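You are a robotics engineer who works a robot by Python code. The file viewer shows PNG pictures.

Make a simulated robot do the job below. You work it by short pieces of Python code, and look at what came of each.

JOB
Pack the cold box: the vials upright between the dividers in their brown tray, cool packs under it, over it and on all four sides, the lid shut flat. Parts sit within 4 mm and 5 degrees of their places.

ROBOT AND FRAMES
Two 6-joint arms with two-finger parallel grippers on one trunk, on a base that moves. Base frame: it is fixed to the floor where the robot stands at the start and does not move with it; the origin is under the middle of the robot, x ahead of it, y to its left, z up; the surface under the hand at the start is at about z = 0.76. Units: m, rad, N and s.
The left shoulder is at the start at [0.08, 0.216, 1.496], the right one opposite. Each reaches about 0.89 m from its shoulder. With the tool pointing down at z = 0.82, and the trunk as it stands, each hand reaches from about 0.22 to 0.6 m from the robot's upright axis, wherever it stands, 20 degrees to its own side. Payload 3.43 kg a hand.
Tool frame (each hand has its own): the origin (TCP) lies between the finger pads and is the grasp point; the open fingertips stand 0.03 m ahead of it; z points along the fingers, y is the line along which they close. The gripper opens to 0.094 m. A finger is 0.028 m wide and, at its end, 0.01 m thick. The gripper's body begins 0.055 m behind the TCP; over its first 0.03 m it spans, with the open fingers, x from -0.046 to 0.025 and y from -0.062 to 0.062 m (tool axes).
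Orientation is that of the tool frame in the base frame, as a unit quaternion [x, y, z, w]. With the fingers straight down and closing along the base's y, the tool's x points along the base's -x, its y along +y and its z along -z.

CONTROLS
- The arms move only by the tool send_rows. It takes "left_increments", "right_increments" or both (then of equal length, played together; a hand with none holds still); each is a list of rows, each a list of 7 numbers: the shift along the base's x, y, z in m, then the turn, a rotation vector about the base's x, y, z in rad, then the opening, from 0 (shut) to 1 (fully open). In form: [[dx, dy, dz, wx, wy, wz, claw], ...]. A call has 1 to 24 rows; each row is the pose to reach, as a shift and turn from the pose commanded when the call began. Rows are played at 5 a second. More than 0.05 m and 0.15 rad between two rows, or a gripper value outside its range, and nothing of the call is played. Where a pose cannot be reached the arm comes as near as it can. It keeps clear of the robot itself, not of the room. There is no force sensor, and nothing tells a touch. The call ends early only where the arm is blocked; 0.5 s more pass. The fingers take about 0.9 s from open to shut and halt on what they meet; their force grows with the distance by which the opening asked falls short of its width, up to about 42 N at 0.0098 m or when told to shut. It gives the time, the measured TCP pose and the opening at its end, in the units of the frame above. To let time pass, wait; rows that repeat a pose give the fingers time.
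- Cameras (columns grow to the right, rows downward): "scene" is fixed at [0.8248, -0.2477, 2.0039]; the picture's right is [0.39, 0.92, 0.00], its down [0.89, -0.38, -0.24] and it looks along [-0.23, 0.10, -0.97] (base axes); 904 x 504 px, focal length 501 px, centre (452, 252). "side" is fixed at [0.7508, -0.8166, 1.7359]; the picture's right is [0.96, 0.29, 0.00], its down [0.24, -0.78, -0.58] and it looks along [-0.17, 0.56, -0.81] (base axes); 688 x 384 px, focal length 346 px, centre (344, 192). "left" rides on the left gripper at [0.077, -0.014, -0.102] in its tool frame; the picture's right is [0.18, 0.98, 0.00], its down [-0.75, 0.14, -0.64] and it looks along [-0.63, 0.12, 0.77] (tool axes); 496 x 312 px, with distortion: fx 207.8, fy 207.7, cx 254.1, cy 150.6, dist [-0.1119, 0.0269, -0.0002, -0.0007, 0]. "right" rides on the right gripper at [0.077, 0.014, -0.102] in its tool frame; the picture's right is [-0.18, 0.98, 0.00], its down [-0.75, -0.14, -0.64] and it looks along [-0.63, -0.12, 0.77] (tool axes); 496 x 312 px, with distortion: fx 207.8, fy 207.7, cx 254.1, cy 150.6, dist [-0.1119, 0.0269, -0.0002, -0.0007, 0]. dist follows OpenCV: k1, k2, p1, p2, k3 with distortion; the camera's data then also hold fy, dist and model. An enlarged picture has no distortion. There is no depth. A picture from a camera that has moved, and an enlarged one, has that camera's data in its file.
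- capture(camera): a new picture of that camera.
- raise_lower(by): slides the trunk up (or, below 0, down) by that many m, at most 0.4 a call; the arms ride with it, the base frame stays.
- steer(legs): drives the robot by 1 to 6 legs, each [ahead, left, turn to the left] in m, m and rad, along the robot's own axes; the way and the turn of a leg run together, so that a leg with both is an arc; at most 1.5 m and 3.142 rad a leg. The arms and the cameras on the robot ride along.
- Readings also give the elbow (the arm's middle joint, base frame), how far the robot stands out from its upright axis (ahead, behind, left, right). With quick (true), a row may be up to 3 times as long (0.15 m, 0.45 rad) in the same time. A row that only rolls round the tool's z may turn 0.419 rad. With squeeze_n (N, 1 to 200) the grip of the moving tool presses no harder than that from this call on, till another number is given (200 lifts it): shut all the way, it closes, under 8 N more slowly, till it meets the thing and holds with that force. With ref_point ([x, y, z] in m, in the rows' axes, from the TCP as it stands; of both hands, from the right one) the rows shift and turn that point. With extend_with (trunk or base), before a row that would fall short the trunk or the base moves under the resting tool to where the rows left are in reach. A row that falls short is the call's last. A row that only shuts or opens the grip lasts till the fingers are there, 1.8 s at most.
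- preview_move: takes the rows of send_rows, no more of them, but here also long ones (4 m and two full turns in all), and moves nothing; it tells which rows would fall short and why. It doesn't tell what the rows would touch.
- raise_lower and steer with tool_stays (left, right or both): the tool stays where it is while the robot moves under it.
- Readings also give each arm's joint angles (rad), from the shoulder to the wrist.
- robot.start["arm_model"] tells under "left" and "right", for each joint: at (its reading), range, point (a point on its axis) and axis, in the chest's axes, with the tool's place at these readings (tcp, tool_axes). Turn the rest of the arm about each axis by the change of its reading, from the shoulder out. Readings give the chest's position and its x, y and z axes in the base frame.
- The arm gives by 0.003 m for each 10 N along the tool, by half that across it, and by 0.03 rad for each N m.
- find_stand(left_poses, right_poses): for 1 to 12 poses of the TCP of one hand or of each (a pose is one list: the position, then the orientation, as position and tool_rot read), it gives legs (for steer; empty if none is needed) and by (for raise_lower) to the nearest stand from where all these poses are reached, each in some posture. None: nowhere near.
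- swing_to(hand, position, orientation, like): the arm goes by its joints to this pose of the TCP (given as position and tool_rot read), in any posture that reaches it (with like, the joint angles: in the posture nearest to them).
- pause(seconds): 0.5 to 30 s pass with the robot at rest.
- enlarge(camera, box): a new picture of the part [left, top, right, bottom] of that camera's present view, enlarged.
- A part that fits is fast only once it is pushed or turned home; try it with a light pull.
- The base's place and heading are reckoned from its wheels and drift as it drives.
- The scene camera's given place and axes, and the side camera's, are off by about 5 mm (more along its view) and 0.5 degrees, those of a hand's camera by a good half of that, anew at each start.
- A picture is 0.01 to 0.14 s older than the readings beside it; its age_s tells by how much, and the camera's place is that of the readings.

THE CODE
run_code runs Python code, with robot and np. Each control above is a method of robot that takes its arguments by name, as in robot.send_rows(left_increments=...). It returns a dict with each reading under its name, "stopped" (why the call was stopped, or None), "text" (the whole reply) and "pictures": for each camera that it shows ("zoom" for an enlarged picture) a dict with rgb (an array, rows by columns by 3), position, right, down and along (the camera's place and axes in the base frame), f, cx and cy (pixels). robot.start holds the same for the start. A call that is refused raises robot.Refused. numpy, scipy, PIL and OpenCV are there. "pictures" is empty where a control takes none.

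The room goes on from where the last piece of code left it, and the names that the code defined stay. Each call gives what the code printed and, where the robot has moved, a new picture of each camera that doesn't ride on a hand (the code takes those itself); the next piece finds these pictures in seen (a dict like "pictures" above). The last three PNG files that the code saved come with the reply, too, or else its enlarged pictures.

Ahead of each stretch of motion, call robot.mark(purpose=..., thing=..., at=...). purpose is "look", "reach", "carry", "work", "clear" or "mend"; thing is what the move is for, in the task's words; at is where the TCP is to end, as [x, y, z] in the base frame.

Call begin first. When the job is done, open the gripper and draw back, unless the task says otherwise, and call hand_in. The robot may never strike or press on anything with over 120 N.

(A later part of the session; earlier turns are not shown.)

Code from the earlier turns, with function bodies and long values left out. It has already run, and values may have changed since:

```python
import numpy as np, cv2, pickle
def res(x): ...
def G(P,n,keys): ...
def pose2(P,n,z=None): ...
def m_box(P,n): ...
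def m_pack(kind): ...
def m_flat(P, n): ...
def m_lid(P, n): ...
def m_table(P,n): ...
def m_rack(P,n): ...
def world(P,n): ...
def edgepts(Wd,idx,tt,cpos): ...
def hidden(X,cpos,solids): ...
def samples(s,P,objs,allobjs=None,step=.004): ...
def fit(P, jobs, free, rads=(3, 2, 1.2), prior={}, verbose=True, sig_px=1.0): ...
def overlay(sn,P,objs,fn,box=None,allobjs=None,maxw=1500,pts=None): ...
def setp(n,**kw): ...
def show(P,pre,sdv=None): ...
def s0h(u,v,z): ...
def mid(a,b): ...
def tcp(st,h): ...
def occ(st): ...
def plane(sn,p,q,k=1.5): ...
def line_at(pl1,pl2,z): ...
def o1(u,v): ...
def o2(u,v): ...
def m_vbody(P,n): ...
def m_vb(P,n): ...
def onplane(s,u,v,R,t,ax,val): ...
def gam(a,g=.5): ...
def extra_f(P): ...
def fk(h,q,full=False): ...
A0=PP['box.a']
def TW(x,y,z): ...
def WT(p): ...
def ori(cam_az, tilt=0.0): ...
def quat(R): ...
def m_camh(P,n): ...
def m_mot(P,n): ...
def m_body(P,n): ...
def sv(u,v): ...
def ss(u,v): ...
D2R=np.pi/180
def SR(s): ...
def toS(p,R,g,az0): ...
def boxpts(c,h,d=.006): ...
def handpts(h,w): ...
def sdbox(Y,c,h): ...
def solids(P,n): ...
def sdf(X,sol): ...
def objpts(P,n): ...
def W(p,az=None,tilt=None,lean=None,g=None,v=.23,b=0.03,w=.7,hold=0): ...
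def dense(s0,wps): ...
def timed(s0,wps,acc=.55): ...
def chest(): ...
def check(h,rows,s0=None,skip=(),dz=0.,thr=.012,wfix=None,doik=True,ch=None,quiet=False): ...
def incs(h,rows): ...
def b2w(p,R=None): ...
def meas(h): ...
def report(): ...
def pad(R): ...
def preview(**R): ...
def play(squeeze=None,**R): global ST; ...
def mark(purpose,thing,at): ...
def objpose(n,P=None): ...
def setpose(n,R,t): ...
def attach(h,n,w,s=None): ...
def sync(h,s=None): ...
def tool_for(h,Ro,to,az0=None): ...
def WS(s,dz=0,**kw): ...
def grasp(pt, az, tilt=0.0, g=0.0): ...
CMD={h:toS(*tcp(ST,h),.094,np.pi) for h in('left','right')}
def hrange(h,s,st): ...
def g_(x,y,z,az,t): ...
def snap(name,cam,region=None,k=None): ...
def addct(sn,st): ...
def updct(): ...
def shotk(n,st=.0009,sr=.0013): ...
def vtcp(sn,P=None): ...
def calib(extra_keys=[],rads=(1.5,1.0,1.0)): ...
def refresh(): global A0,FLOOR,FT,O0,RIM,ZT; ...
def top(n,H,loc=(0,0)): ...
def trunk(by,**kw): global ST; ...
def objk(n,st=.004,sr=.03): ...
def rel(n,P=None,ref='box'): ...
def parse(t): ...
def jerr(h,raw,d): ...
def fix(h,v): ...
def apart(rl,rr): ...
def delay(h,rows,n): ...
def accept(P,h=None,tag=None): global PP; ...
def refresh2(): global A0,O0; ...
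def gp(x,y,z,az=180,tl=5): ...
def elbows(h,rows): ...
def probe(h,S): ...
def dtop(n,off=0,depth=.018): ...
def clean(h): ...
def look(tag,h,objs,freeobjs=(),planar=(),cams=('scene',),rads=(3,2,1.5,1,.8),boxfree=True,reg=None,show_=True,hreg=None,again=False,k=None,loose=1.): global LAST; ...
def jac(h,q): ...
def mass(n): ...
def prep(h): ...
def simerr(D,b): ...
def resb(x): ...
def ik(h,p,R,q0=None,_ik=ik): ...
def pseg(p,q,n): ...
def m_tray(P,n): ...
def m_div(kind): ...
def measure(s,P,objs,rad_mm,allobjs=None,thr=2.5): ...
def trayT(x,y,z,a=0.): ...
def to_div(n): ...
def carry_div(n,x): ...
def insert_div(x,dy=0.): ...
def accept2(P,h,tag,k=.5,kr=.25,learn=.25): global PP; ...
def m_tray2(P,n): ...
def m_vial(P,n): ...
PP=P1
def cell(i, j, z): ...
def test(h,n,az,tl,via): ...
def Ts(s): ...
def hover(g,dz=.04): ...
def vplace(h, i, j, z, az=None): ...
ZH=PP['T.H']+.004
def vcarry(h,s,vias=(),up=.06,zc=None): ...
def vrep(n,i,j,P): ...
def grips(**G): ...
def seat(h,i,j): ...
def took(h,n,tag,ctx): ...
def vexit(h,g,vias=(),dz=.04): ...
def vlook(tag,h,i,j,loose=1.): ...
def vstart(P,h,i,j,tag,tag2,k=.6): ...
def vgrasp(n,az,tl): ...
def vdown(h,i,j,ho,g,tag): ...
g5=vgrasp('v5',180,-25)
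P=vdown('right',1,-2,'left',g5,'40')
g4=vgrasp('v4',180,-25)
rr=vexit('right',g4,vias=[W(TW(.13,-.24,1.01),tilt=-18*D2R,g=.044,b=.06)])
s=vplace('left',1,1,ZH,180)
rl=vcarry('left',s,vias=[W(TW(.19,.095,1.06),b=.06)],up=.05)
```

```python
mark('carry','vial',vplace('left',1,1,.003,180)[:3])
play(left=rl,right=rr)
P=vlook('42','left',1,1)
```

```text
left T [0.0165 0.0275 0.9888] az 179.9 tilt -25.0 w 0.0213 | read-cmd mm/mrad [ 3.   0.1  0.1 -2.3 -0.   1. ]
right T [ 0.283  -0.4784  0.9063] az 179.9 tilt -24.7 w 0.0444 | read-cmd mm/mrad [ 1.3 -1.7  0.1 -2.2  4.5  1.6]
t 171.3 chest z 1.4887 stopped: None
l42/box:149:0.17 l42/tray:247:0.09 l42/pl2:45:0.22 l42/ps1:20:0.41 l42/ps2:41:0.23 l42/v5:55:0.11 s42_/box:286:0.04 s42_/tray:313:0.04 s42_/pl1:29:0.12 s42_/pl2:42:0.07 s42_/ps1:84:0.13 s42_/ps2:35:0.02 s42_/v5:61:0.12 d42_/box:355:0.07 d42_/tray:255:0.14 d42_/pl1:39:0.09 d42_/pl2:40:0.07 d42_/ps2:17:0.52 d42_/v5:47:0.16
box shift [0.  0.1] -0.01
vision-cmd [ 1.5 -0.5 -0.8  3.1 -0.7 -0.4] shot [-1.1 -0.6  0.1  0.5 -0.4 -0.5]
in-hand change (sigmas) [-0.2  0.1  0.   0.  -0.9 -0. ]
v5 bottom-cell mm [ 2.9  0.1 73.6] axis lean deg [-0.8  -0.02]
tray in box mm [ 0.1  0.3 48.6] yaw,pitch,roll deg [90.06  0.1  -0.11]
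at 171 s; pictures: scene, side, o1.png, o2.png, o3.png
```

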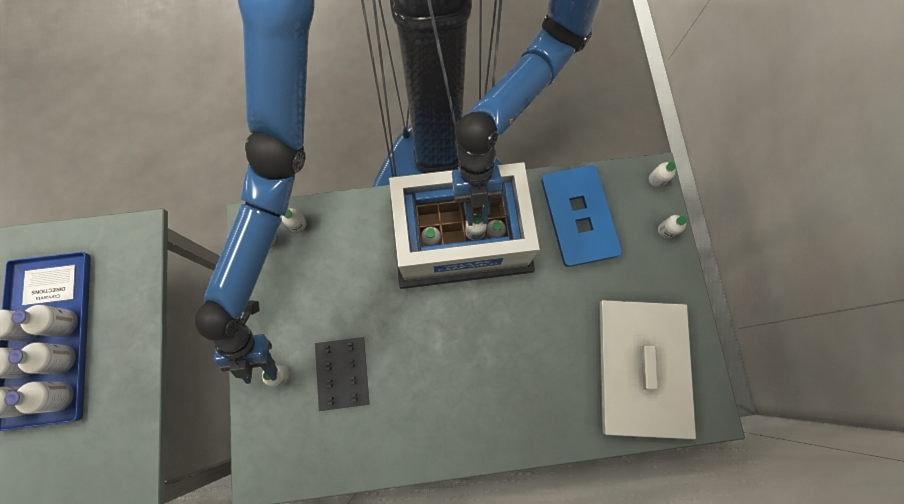

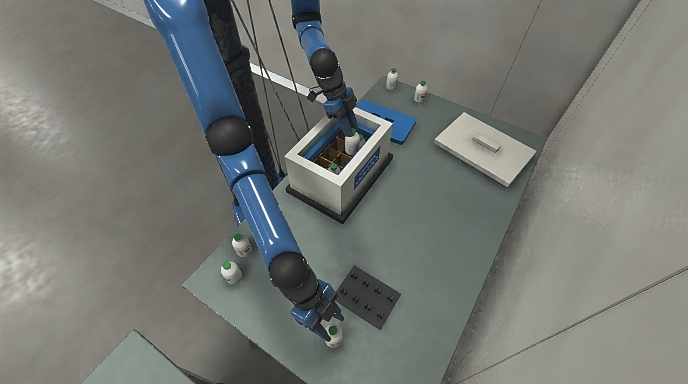

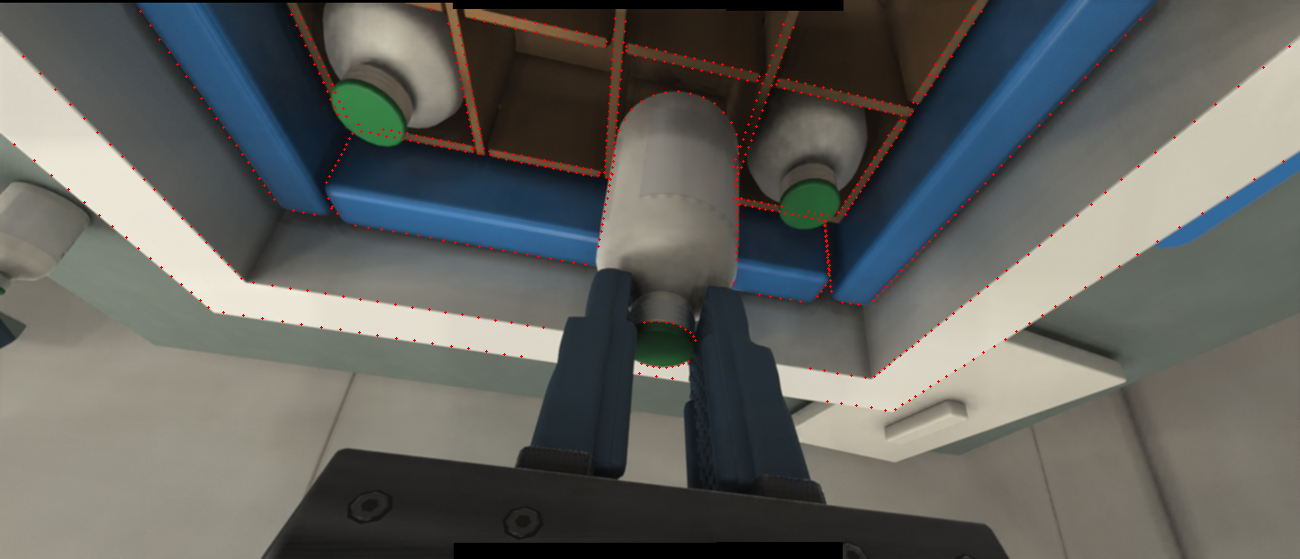

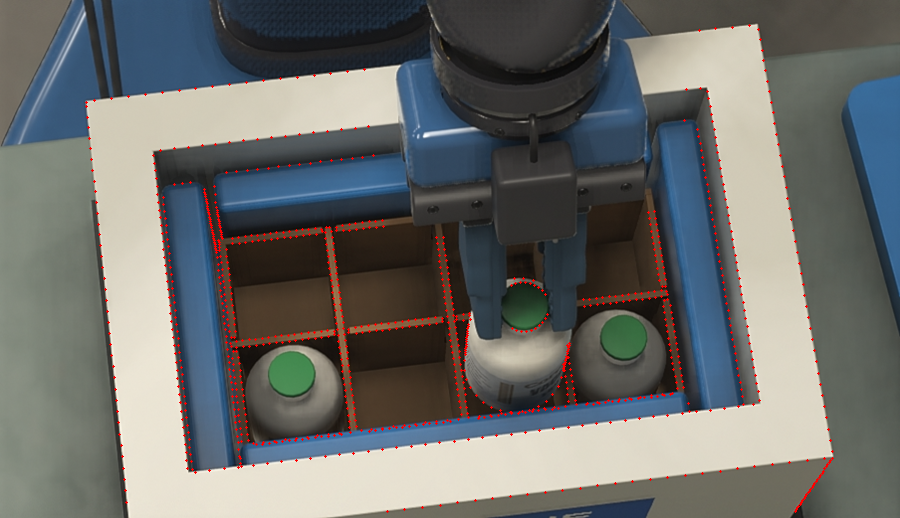

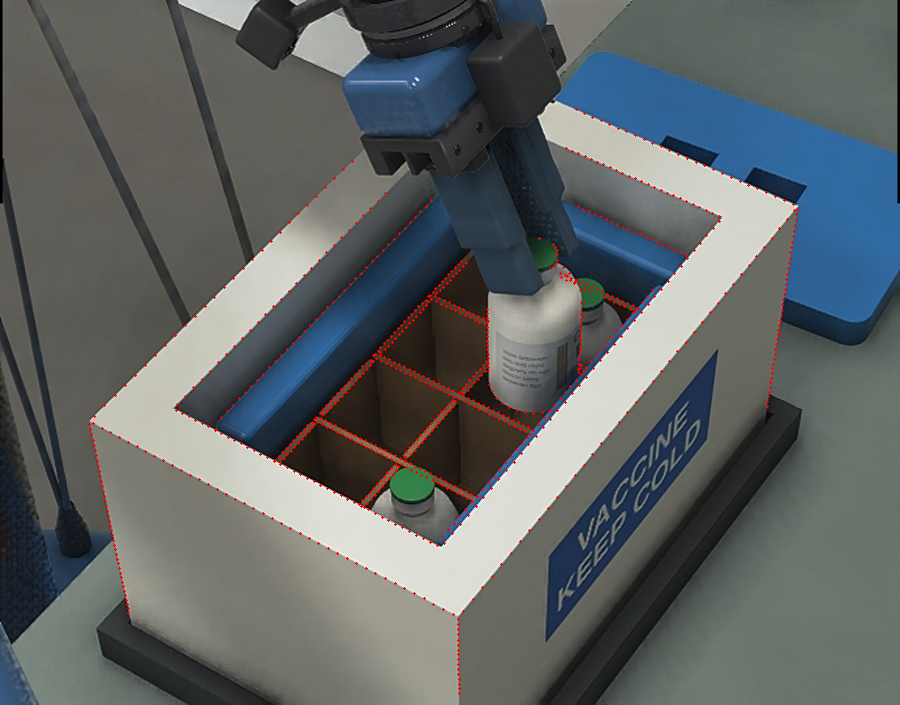

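```python
P=vstart(P,'left',1,1,'42','43',k=.6)
```

```text
offset now [ 1.  -1.7 -2.9  0.1  0.2 -4.3] mean [-0.3 -1.1 -2.2 -2.9  1.1 -3.6]
[ 14.6  26.5 988.2 180.1 -25.   -0.    0. ] [ 13.7  26.5 987.8 180.  -24.2  -0.    0. ]
left: 4 rows; held-tray 0.9@3, held-v8 4.9@3
left T [0.015  0.0258 0.9739] az 180.1 tilt -24.6 w 0.0213 | read-cmd mm/mrad [ 1.  -1.  -0.9  1.9 -7.4  0.7]
right T [ 0.2833 -0.4784  0.9063] az 179.9 tilt -24.7 w 0.0444 | read-cmd mm/mrad [ 1.4 -1.7  0.1 -2.2  4.5  1.6]
t 172.3 chest z 1.4887 stopped: None
l43/box:147:0.23 l43/tray:293:0.07 l43/pl2:43:0.16 l43/ps1:22:0.26 l43/ps2:43:0.29 l43/v5:46:0.22 s43_/box:287:0.03 s43_/tray:294:0.05 s43_/pl1:28:0.13 s43_/pl2:42:0.07 s43_/ps1:85:0.12 s43_/ps2:36:0.03 s43_/v5:55:0.10 d43_/box:351:0.07 d43_/tray:250:0.15 d43_/pl1:35:0.08 d43_/pl2:40:0.07 d43_/ps2:17:0.48 d43_/v5:35:0.17
box shift [-0.  0.] -0.0
vision-cmd [ 0.1 -0.  -0.9  2.9 -3.3 -0.5] shot [-0.6  0.2  0.   0.2 -0.4 -0.1]
in-hand change (sigmas) [-0.   0.1  0.   0.  -0.1 -0. ]
v5 bottom-cell mm [ 0.6  0.2 59.4] axis lean deg [-0.32 -0.  ]
tray in box mm [ 0.1  0.3 48.6] yaw,pitch,roll deg [90.08  0.1  -0.11]
at 172 s; pictures: scene, side, o1.png, o2.png, o3.png
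```

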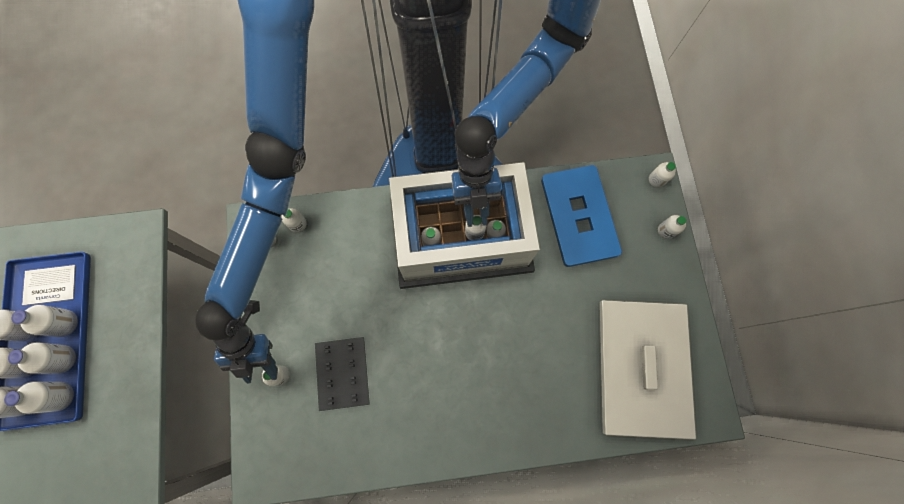

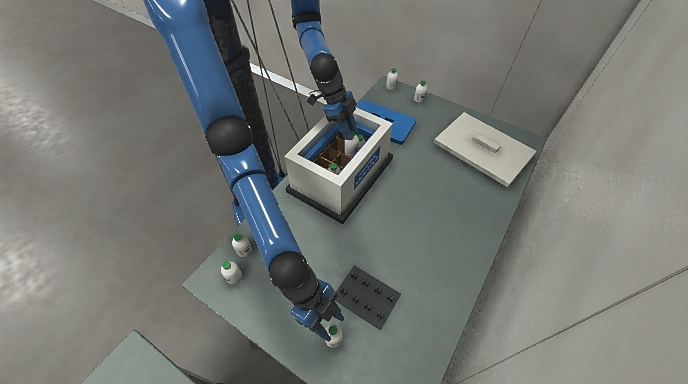

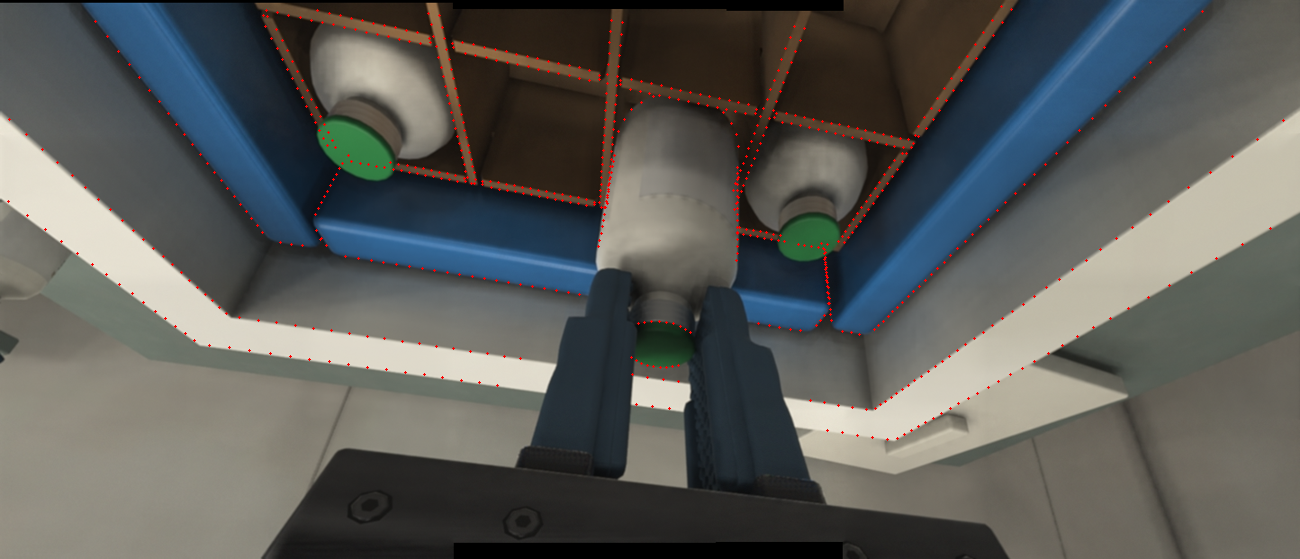

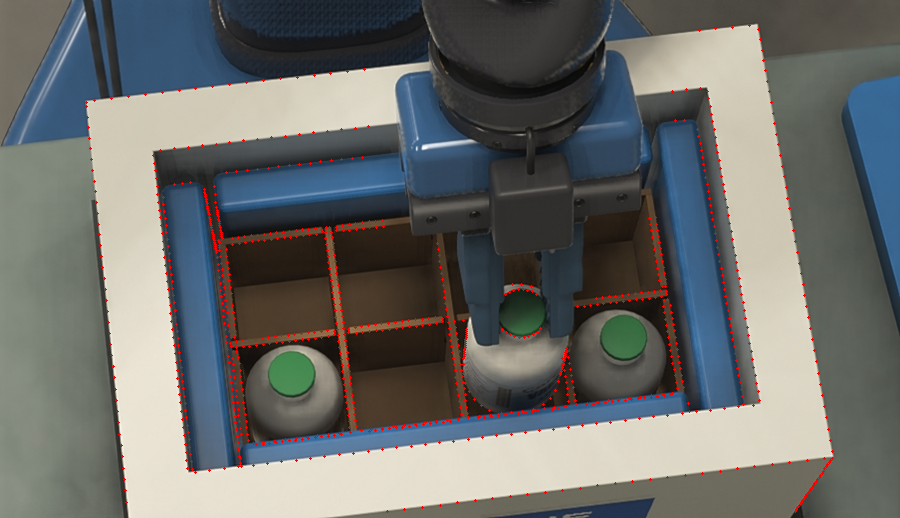

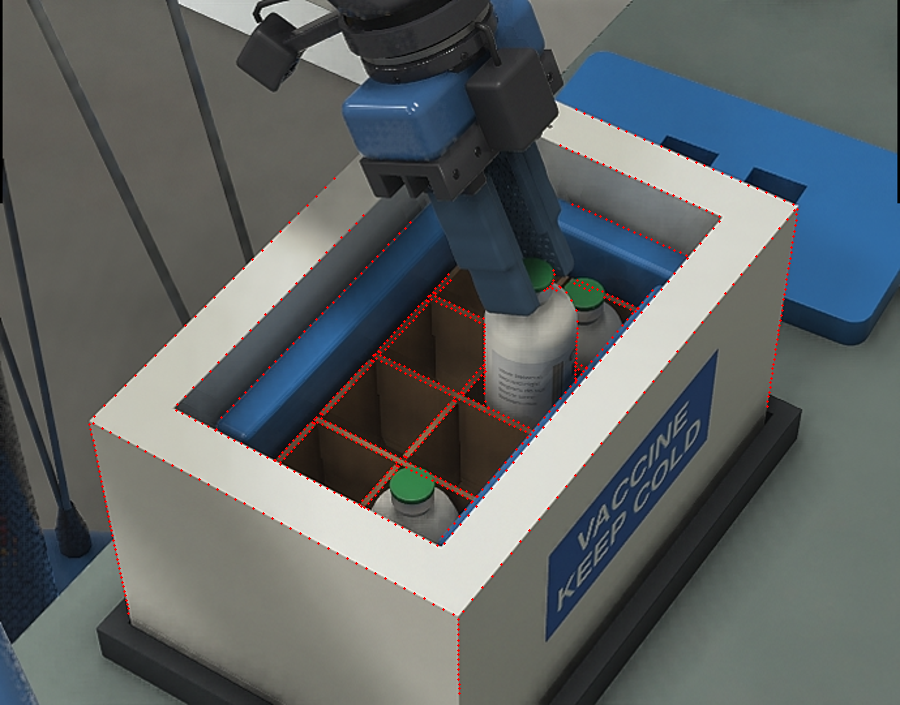

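```python
accept2(P,'left','43',k=.7,kr=.5,learn=.3)
P=look('44','right',['v4','rack','table'],planar=['v4'],cams=('scene','side'),reg={'scene':(230,320,400,430),'side':(300,260,420,360)})
print(np.round(WT(objpose('v4',P)[1])*1000,1))
```

```text
offset now [ 0.5 -1.5 -3.5  1.5 -2.7 -4.4] mean [ 0.  -1.2 -2.3 -2.2  0.9 -3.8]
r44/v4:80:0.10 r44/rack:71:0.26 r44/table:22:1.00 s44_/v4:56:0.11 s44_/rack:140:0.05 s44_/table:7:0.06 d44_/v4:70:0.10 d44_/rack:124:0.17
vision-cmd [ 1.9 -1.3 -1.5 -2.6  4.4  2.5] shot [-1.  -0.3  0.2  0.3 -0.4 -1. ]
[ 294.1 -477.1  759.2]
at 172 s; pictures: o1.png, o2.png, o3.png
```

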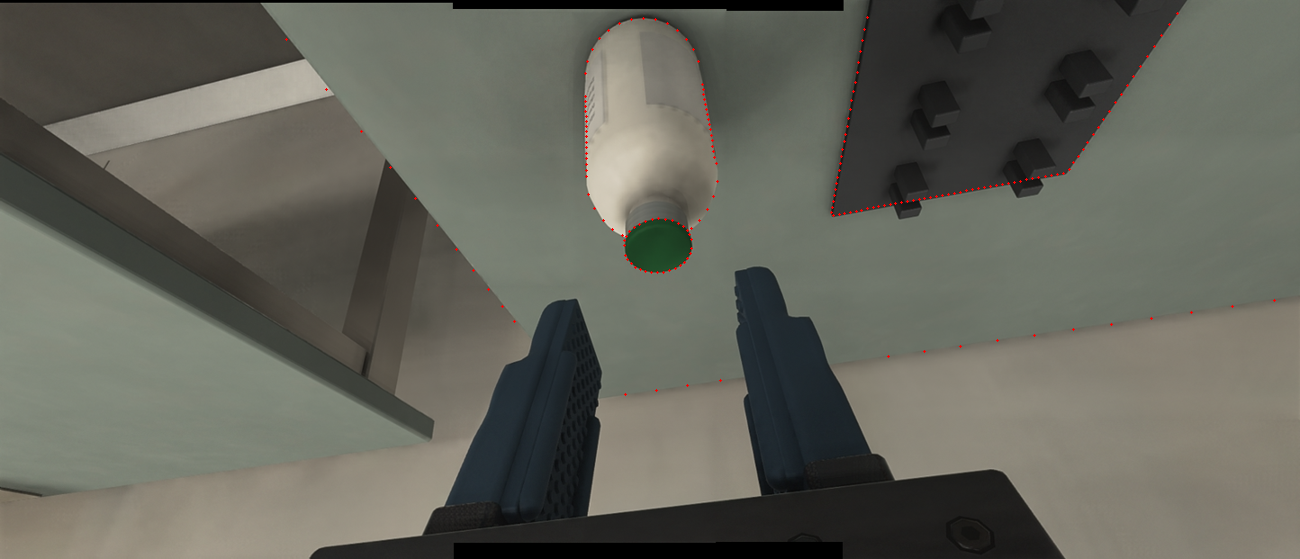

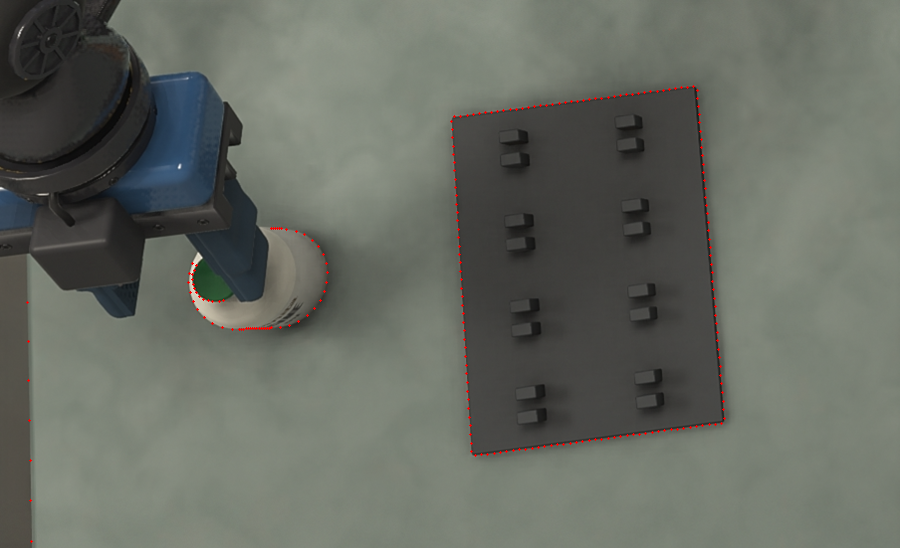

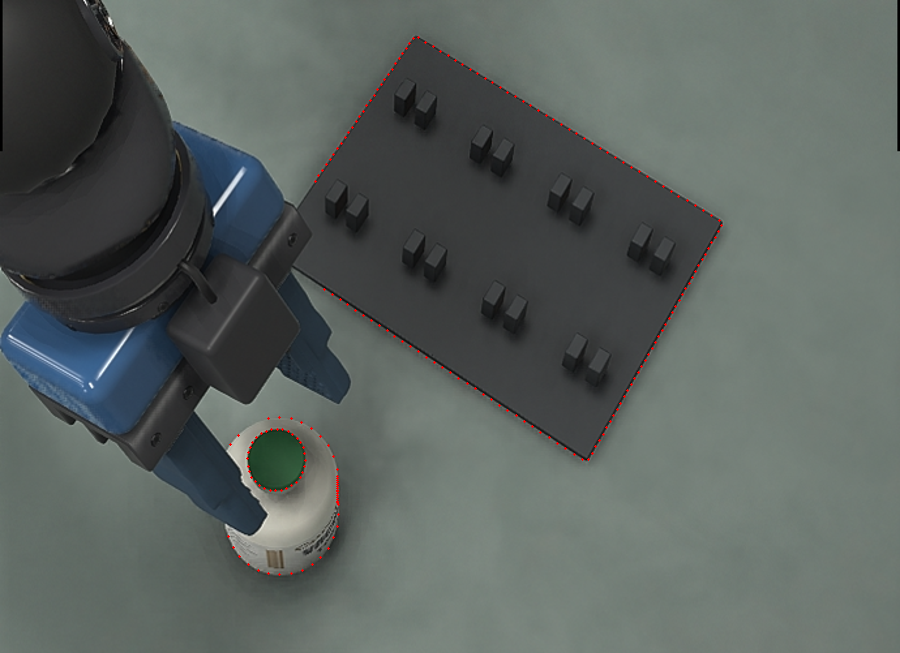

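```python
accept2(P,'right','44',k=.6,kr=.5,learn=.1)
g4=vgrasp('v4',180,-25)
P=vdown('left',1,1,'right',g4,'45')
```

```text
offset now [ 4.8  0.  -2.8 -1.2  2.8  1.7] mean [ 2.9  1.2 -1.3  1.5 -1.5 -0.8]
left: 6 rows; held-tray -0.6@5, held-pl2 7.3@0, held-v8 4.8@0, held-f1 2.4@5, tip-tray 6.6@5
   ik err 0.0@5 ext 0.417..0.458 q6 min -1.447@0 q7 0.76..0.80 q5 -0.30..-0.29 q1 -0.76..-0.76 q2 -0.30
right: 6 rows; tip-v4 7.6@5
   ik err 0.0@4 ext 0.647..0.670 q6 min -1.006@0 q7 -0.65..-0.59 q5 0.24..0.28 q1 0.50..0.50 q2 0.50
left T [0.0136 0.0255 0.9183] az 180.1 tilt -24.1 w 0.0213 | read-cmd mm/mrad [-0.4 -0.8  1.2  2.4 -0.8  0.4]
right T [ 0.2835 -0.479   0.8667] az 179.9 tilt -24.7 w 0.0444 | read-cmd mm/mrad [ 1.5 -2.4  0.5 -1.8  4.5  1.6]
t 173.9 chest z 1.4888 stopped: None
l45/box:41:0.53 l45/tray:303:0.07 l45/pl1:21:0.48 l45/pl2:30:0.08 l45/ps1:17:0.10 l45/ps2:38:0.08 l45/v5:24:0.06 s45_/box:287:0.03 s45_/tray:273:0.05 s45_/pl1:28:0.12 s45_/pl2:42:0.06 s45_/ps1:84:0.12 s45_/ps2:39:0.03 s45_/v5:38:0.05 d45_/box:347:0.07 d45_/tray:219:0.19 d45_/pl1:25:0.04 d45_/pl2:40:0.05 d45_/ps2:18:0.47 d45_/v5:12:0.13
box shift [-0.  0.] 0.0
vision-cmd [-0.2 -0.   1.5  3.  -0.4 -1.2] shot [ 0.  -0.3  0.2 -0.6  0.4 -1.3]
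in-hand change (sigmas) [-0.  -0.   0.1  0.1 -0.1 -0. ]
v5 bottom-cell mm [ 0.5 -0.   3.9] axis lean deg [-0.2  -0.05]
tray in box mm [ 0.1  0.3 48.6] yaw,pitch,roll deg [90.04  0.1  -0.11]
at 174 s; pictures: scene, side, o1.png, o2.png, o3.png
```

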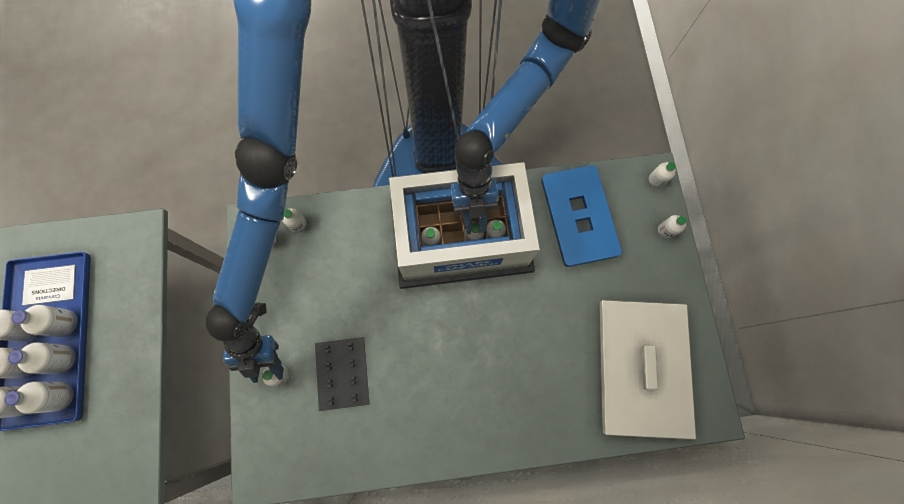

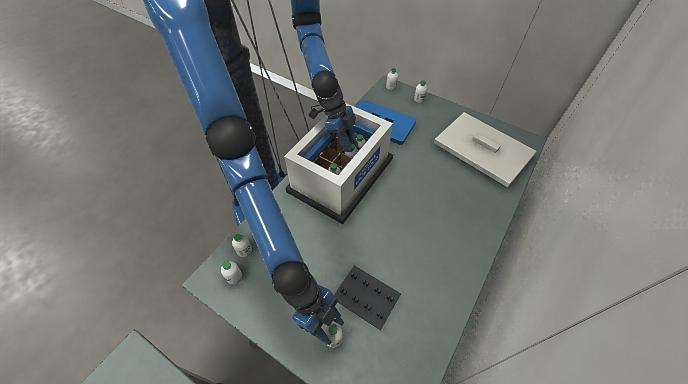

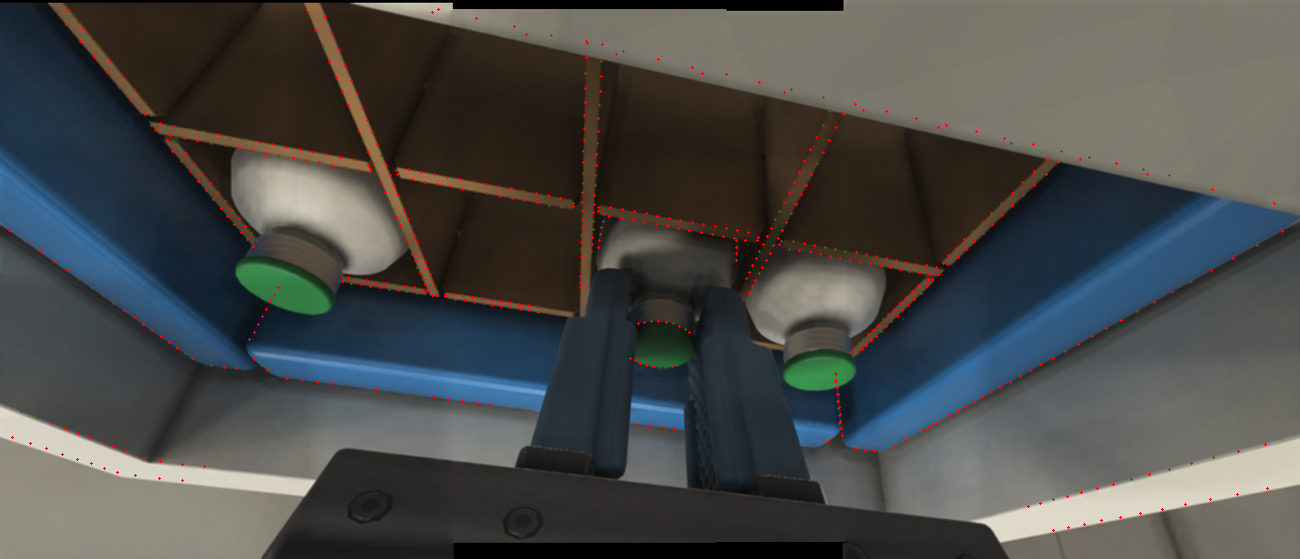

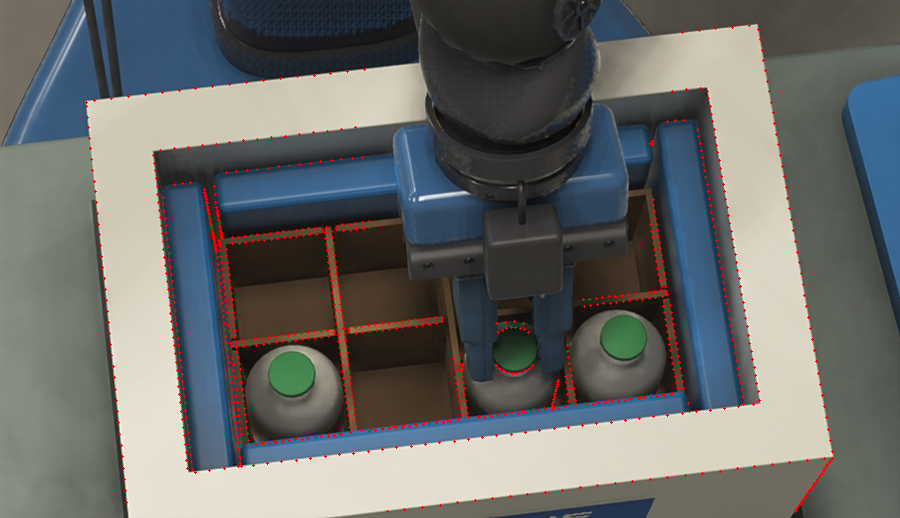

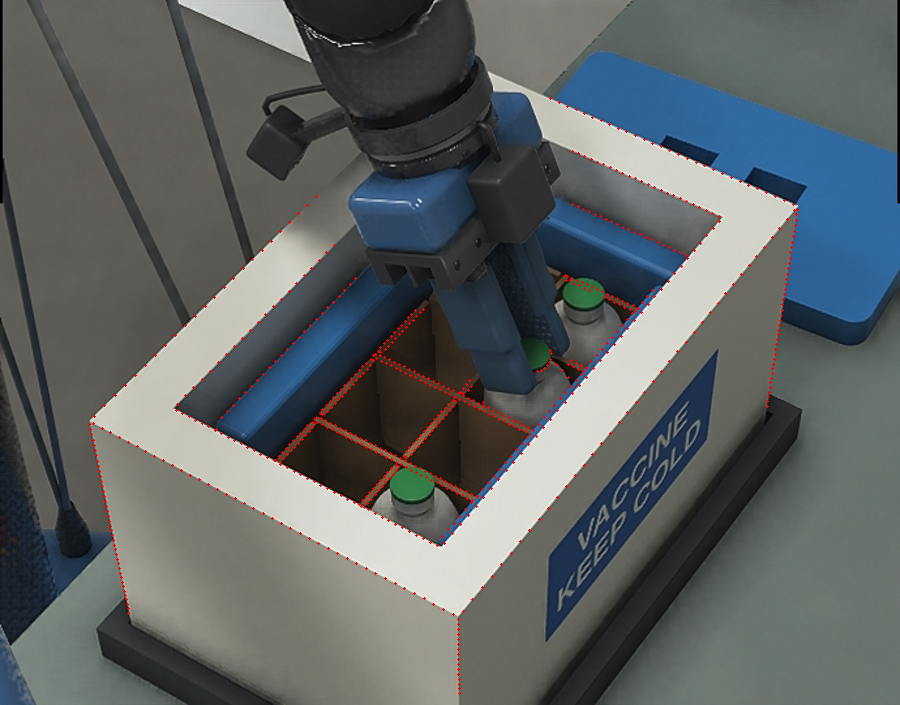

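```python
accept2(P,'left','45',k=.3,kr=.3,learn=.25)
mark('clear','vial',CMD['left'][:3])
grips(left=.029,right=0.)
seat('left',1,1)
took('right','v4','46',['rack'])
g7=vgrasp('v7',180,-15)
rl=vexit('left',g7,vias=[W(TW(.06,.27,1.01),tilt=-18*D2R,g=.044,b=.08)])
s=vplace('right',1,-1,ZH,180); print(Ts(s))
rr=vcarry('right',s,vias=[W(TW(.13,-.22,1.066),b=.08)],up=.05)
print(len(rl),len(rr)); check('left',rl); check('right',rr); apart(rl,rr); print(elbows('left',rl)[:,:2].round(2).T); print(preview(left=rl,right=rr))
```

```text
offset now [ 0.2 -1.4 -1.6  2.6 -1.3 -5.3] mean [ 0.2 -1.3 -2.7 -1.1 -0.2 -4. ]
left T [0.0141 0.0263 0.9184] az 180.1 tilt -24.1 w 0.0291 | read-cmd mm/mrad [ 0.5 -0.1  0.6  2.  -1.2  0.7]
right T [ 0.2817 -0.4774  0.8667] az 179.9 tilt -25.1 w 0.0214 | read-cmd mm/mrad [ 0.3 -0.4  0.5 -2.3 -1.7  0.6]
t 176.7 chest z 1.4887 stopped: None
r46/v4:58:0.15 r46/rack:82:0.13
vision-cmd [-1.  -0.4 -0.4 -0.3 -2.2  2.8] shot [ 0.6 -0.9  0.2  0.3 -0.2 -0.4]
offset now [ 3.   0.1 -2.6 -0.2 -1.5  3.3] mean [ 3.1  1.1 -1.5  1.2 -1.1 -0.5]
in hand [ 34.3   0.6 101.6]
[ 13.7 -25.4 988.7 180.  -25.1  -0.    0. ]
16 18
left: 16 rows; tip-tray 10.2@0, tip-v5 3.4@0
   ik err 0.0@2 ext 0.365..0.563 q6 min -1.635@10 q7 -0.96..0.79 q5 -0.29..0.21 q1 -0.76..0.95 q2 -0.37
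right: 18 rows; held-table 4.8@0, cam-otherhand 3.5@14, body-otherhand 2.5@15, held-otherhand 3.4@14, tip-otherhand 1.8@17, fing-otherhand 1.4@17, held-pl2 7.7@16, held-tray 4.1@17, held-v3 9.0@17, held-v5 8.9@17
   ik err 0.0@0 ext 0.351..0.662 q6 min -1.778@13 q7 -0.63..0.82 q5 -0.33..0.27 q1 -0.87..0.50 q2 -0.22
hands apart min 0.427 @2
[[ 0.03  0.03  0.02  0.   -0.01 -0.01  0.    0.02  0.04  0.06  0.08  0.1   0.12  0.13  0.13  0.13]
 [ 0.26  0.26  0.26  0.26  0.24  0.22  0.21  0.2   0.2   0.2   0.22  0.24  0.27  0.29  0.29  0.29]]
every row is in reach
at 177 s; pictures: scene, side, o1.png
```

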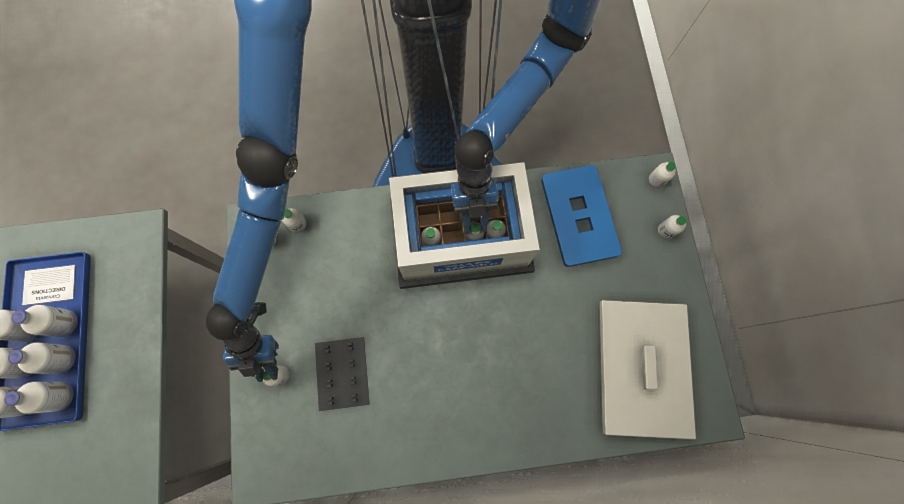

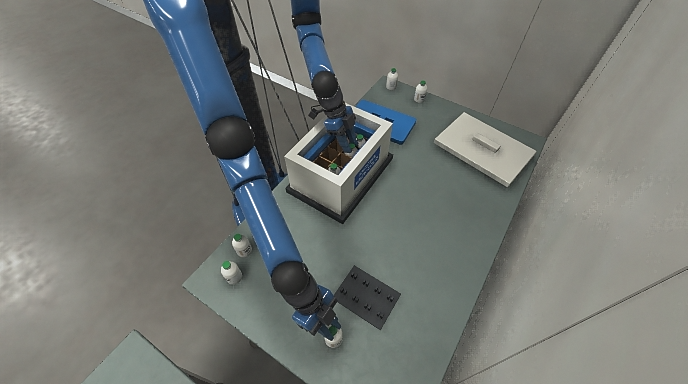

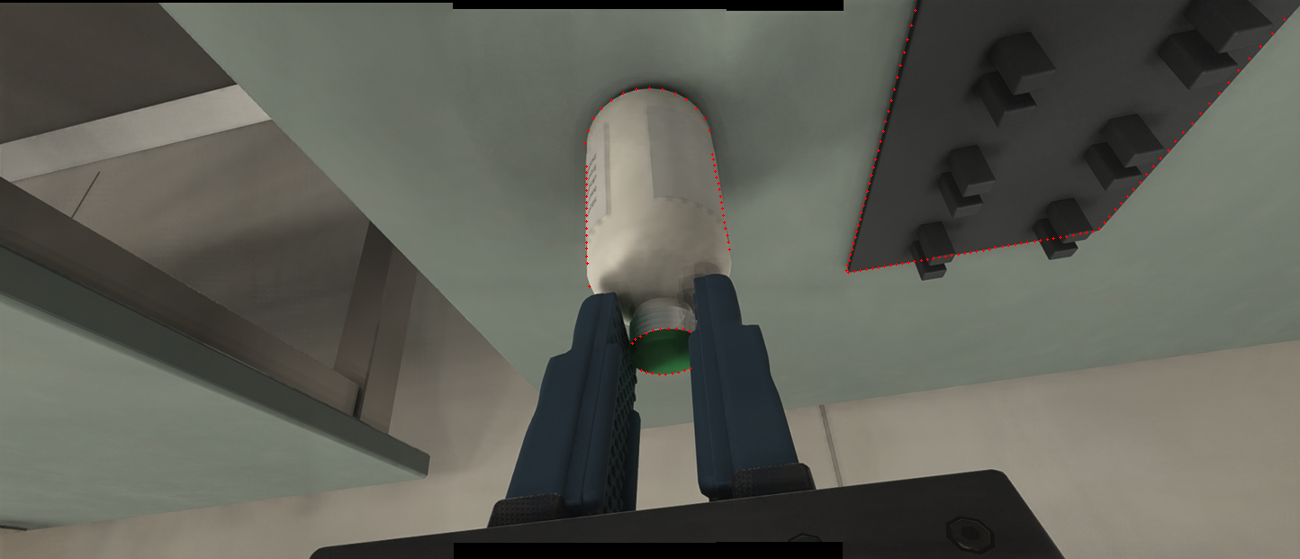

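```python
mark('carry','vial',vplace('right',1,-1,.003,180)[:3])
play(left=rl,right=rr)
P=vlook('47','right',1,-1)
```

```text
left T [0.047  0.5315 0.9065] az 180.1 tilt -15.1 w 0.0441 | read-cmd mm/mrad [ 1.4 -0.2  0.1  2.  -1.4 -0.5]
right T [ 0.0149 -0.0262  0.9906] az 179.9 tilt -25.1 w 0.0214 | read-cmd mm/mrad [ 1.  -1.1  1.9 -2.4  0.4  0.6]
t 180.8 chest z 1.4887 stopped: None
r47/box:145:0.26 r47/tray:239:0.09 r47/pl2:45:0.17 r47/ps1:32:0.06 r47/ps2:20:0.19 r47/v4:54:0.13 s47_/box:288:0.04 s47_/tray:294:0.05 s47_/pl1:38:0.09 s47_/pl2:42:0.06 s47_/ps1:85:0.12 s47_/ps2:43:0.03 s47_/v4:52:0.14 d47_/box:355:0.08 d47_/tray:220:0.14 d47_/pl1:26:0.07 d47_/pl2:40:0.05 d47_/ps2:28:0.47 d47_/v4:47:0.18
box shift [ 0. -0.] -0.0
vision-cmd [ 1.2  0.1  1.9 -2.4 -0.1  2.7] shot [ 0.8  0.4 -0.4  0.6  0.8  0.1]
in-hand change (sigmas) [-0.3  0.8  0.4 -0.7  0.   0.3]
v4 bottom-cell mm [ 1.8  0.7 75.7] axis lean deg [0.03 0.01]
tray in box mm [ 0.1  0.4 48.6] yaw,pitch,roll deg [90.06  0.1  -0.11]
at 181 s; pictures: scene, side, o1.png, o2.png, o3.png
```

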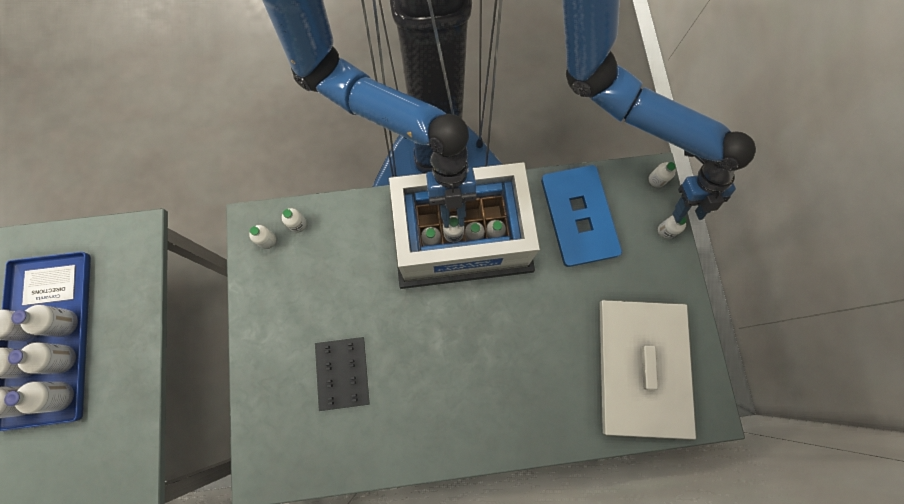

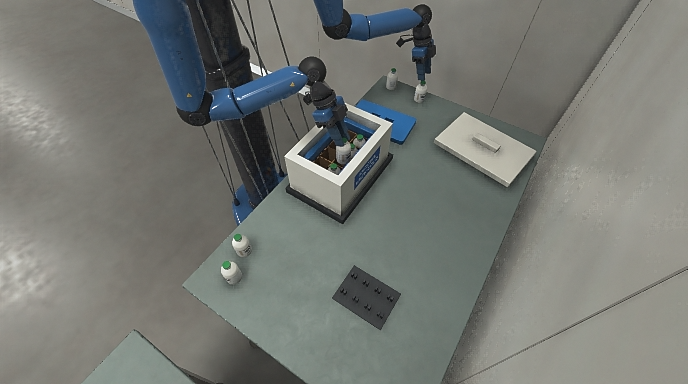

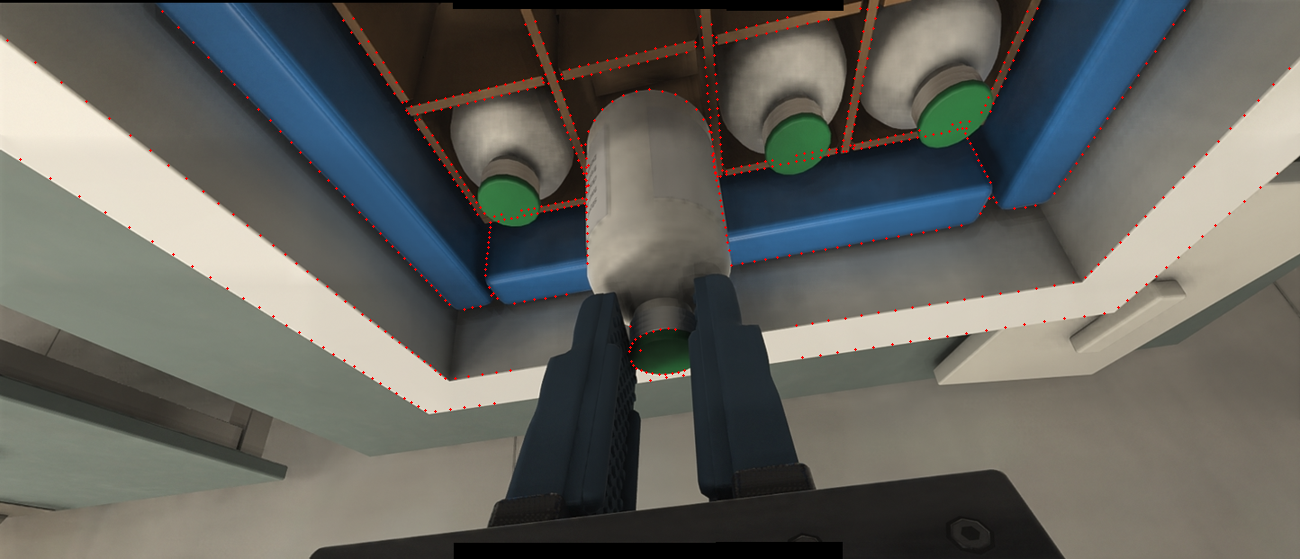

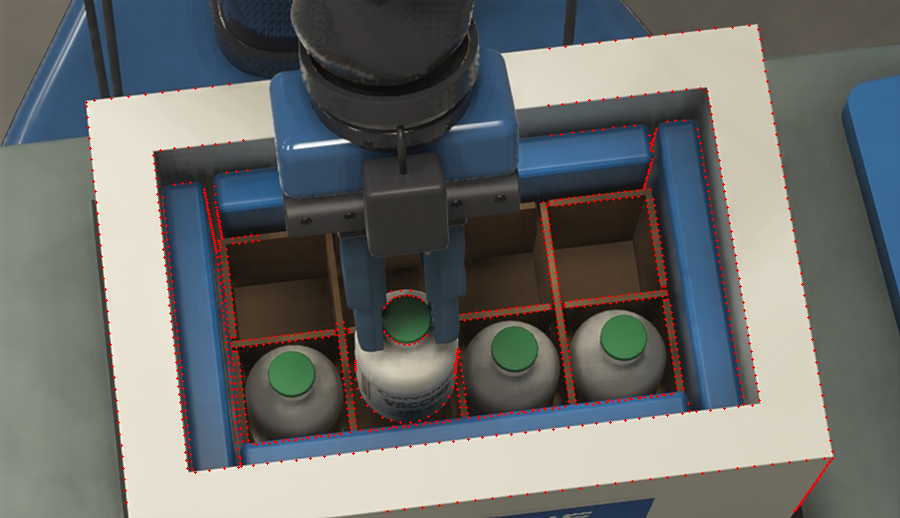

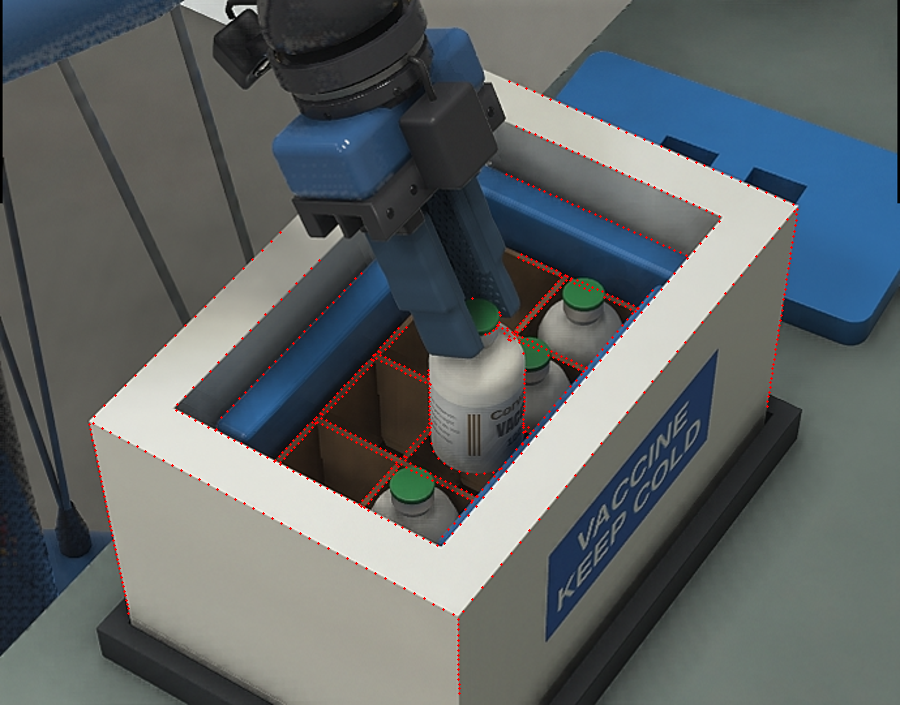

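```python
P=vstart(P,'right',1,-1,'47','48',k=.6)
```

```text
offset now [ 4.3  1.2  0.5 -1.2 -1.1  2.2] mean [ 3.1  0.9 -1.6  1.  -1.1  0. ]
[ 14.4  -25.2  989.8  179.9  -25.1    0.09   0.  ] [ 12.9  -25.6  988.2  180.   -25.2    0.14   0.  ]
right: 4 rows; held-tray 1.0@3
left T [0.0452 0.5305 0.9059] az 180.1 tilt -15.0 w 0.0441 | read-cmd mm/mrad [-0.5 -0.7 -0.5  2.   0.6 -0.3]
right T [ 0.0137 -0.0268  0.9752] az 179.9 tilt -25.1 w 0.0214 | read-cmd mm/mrad [ 0.5 -1.4 -0.  -2.3  1.  -1.9]
t 182.1 chest z 1.4887 stopped: None
r48/box:141:0.25 r48/tray:291:0.09 r48/pl2:42:0.21 r48/ps1:35:0.20 r48/ps2:21:0.17 r48/v4:51:0.16 s48_/box:288:0.04 s48_/tray:297:0.05 s48_/pl1:39:0.09 s48_/pl2:42:0.07 s48_/ps1:85:0.12 s48_/ps2:43:0.03 s48_/v4:52:0.13 d48_/box:353:0.08 d48_/tray:203:0.15 d48_/pl1:23:0.07 d48_/pl2:40:0.05 d48_/ps2:27:0.45 d48_/v4:37:0.16
box shift [-0.  0.] 0.01
vision-cmd [-0.4 -0.3  0.5 -0.9  2.3 -1.7] shot [ 0.9 -0.7 -0.1  0.5  0.4 -0.2]
in-hand change (sigmas) [-0.   0.2  0.  -0.7  0.   0.3]
v4 bottom-cell mm [-0.6  0.2 60.7] axis lean deg [ 0.16 -0.33]
tray in box mm [ 0.1  0.4 48.6] yaw,pitch,roll deg [90.04  0.1  -0.11]
at 182 s; pictures: scene, side, o1.png, o2.png, o3.png
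```

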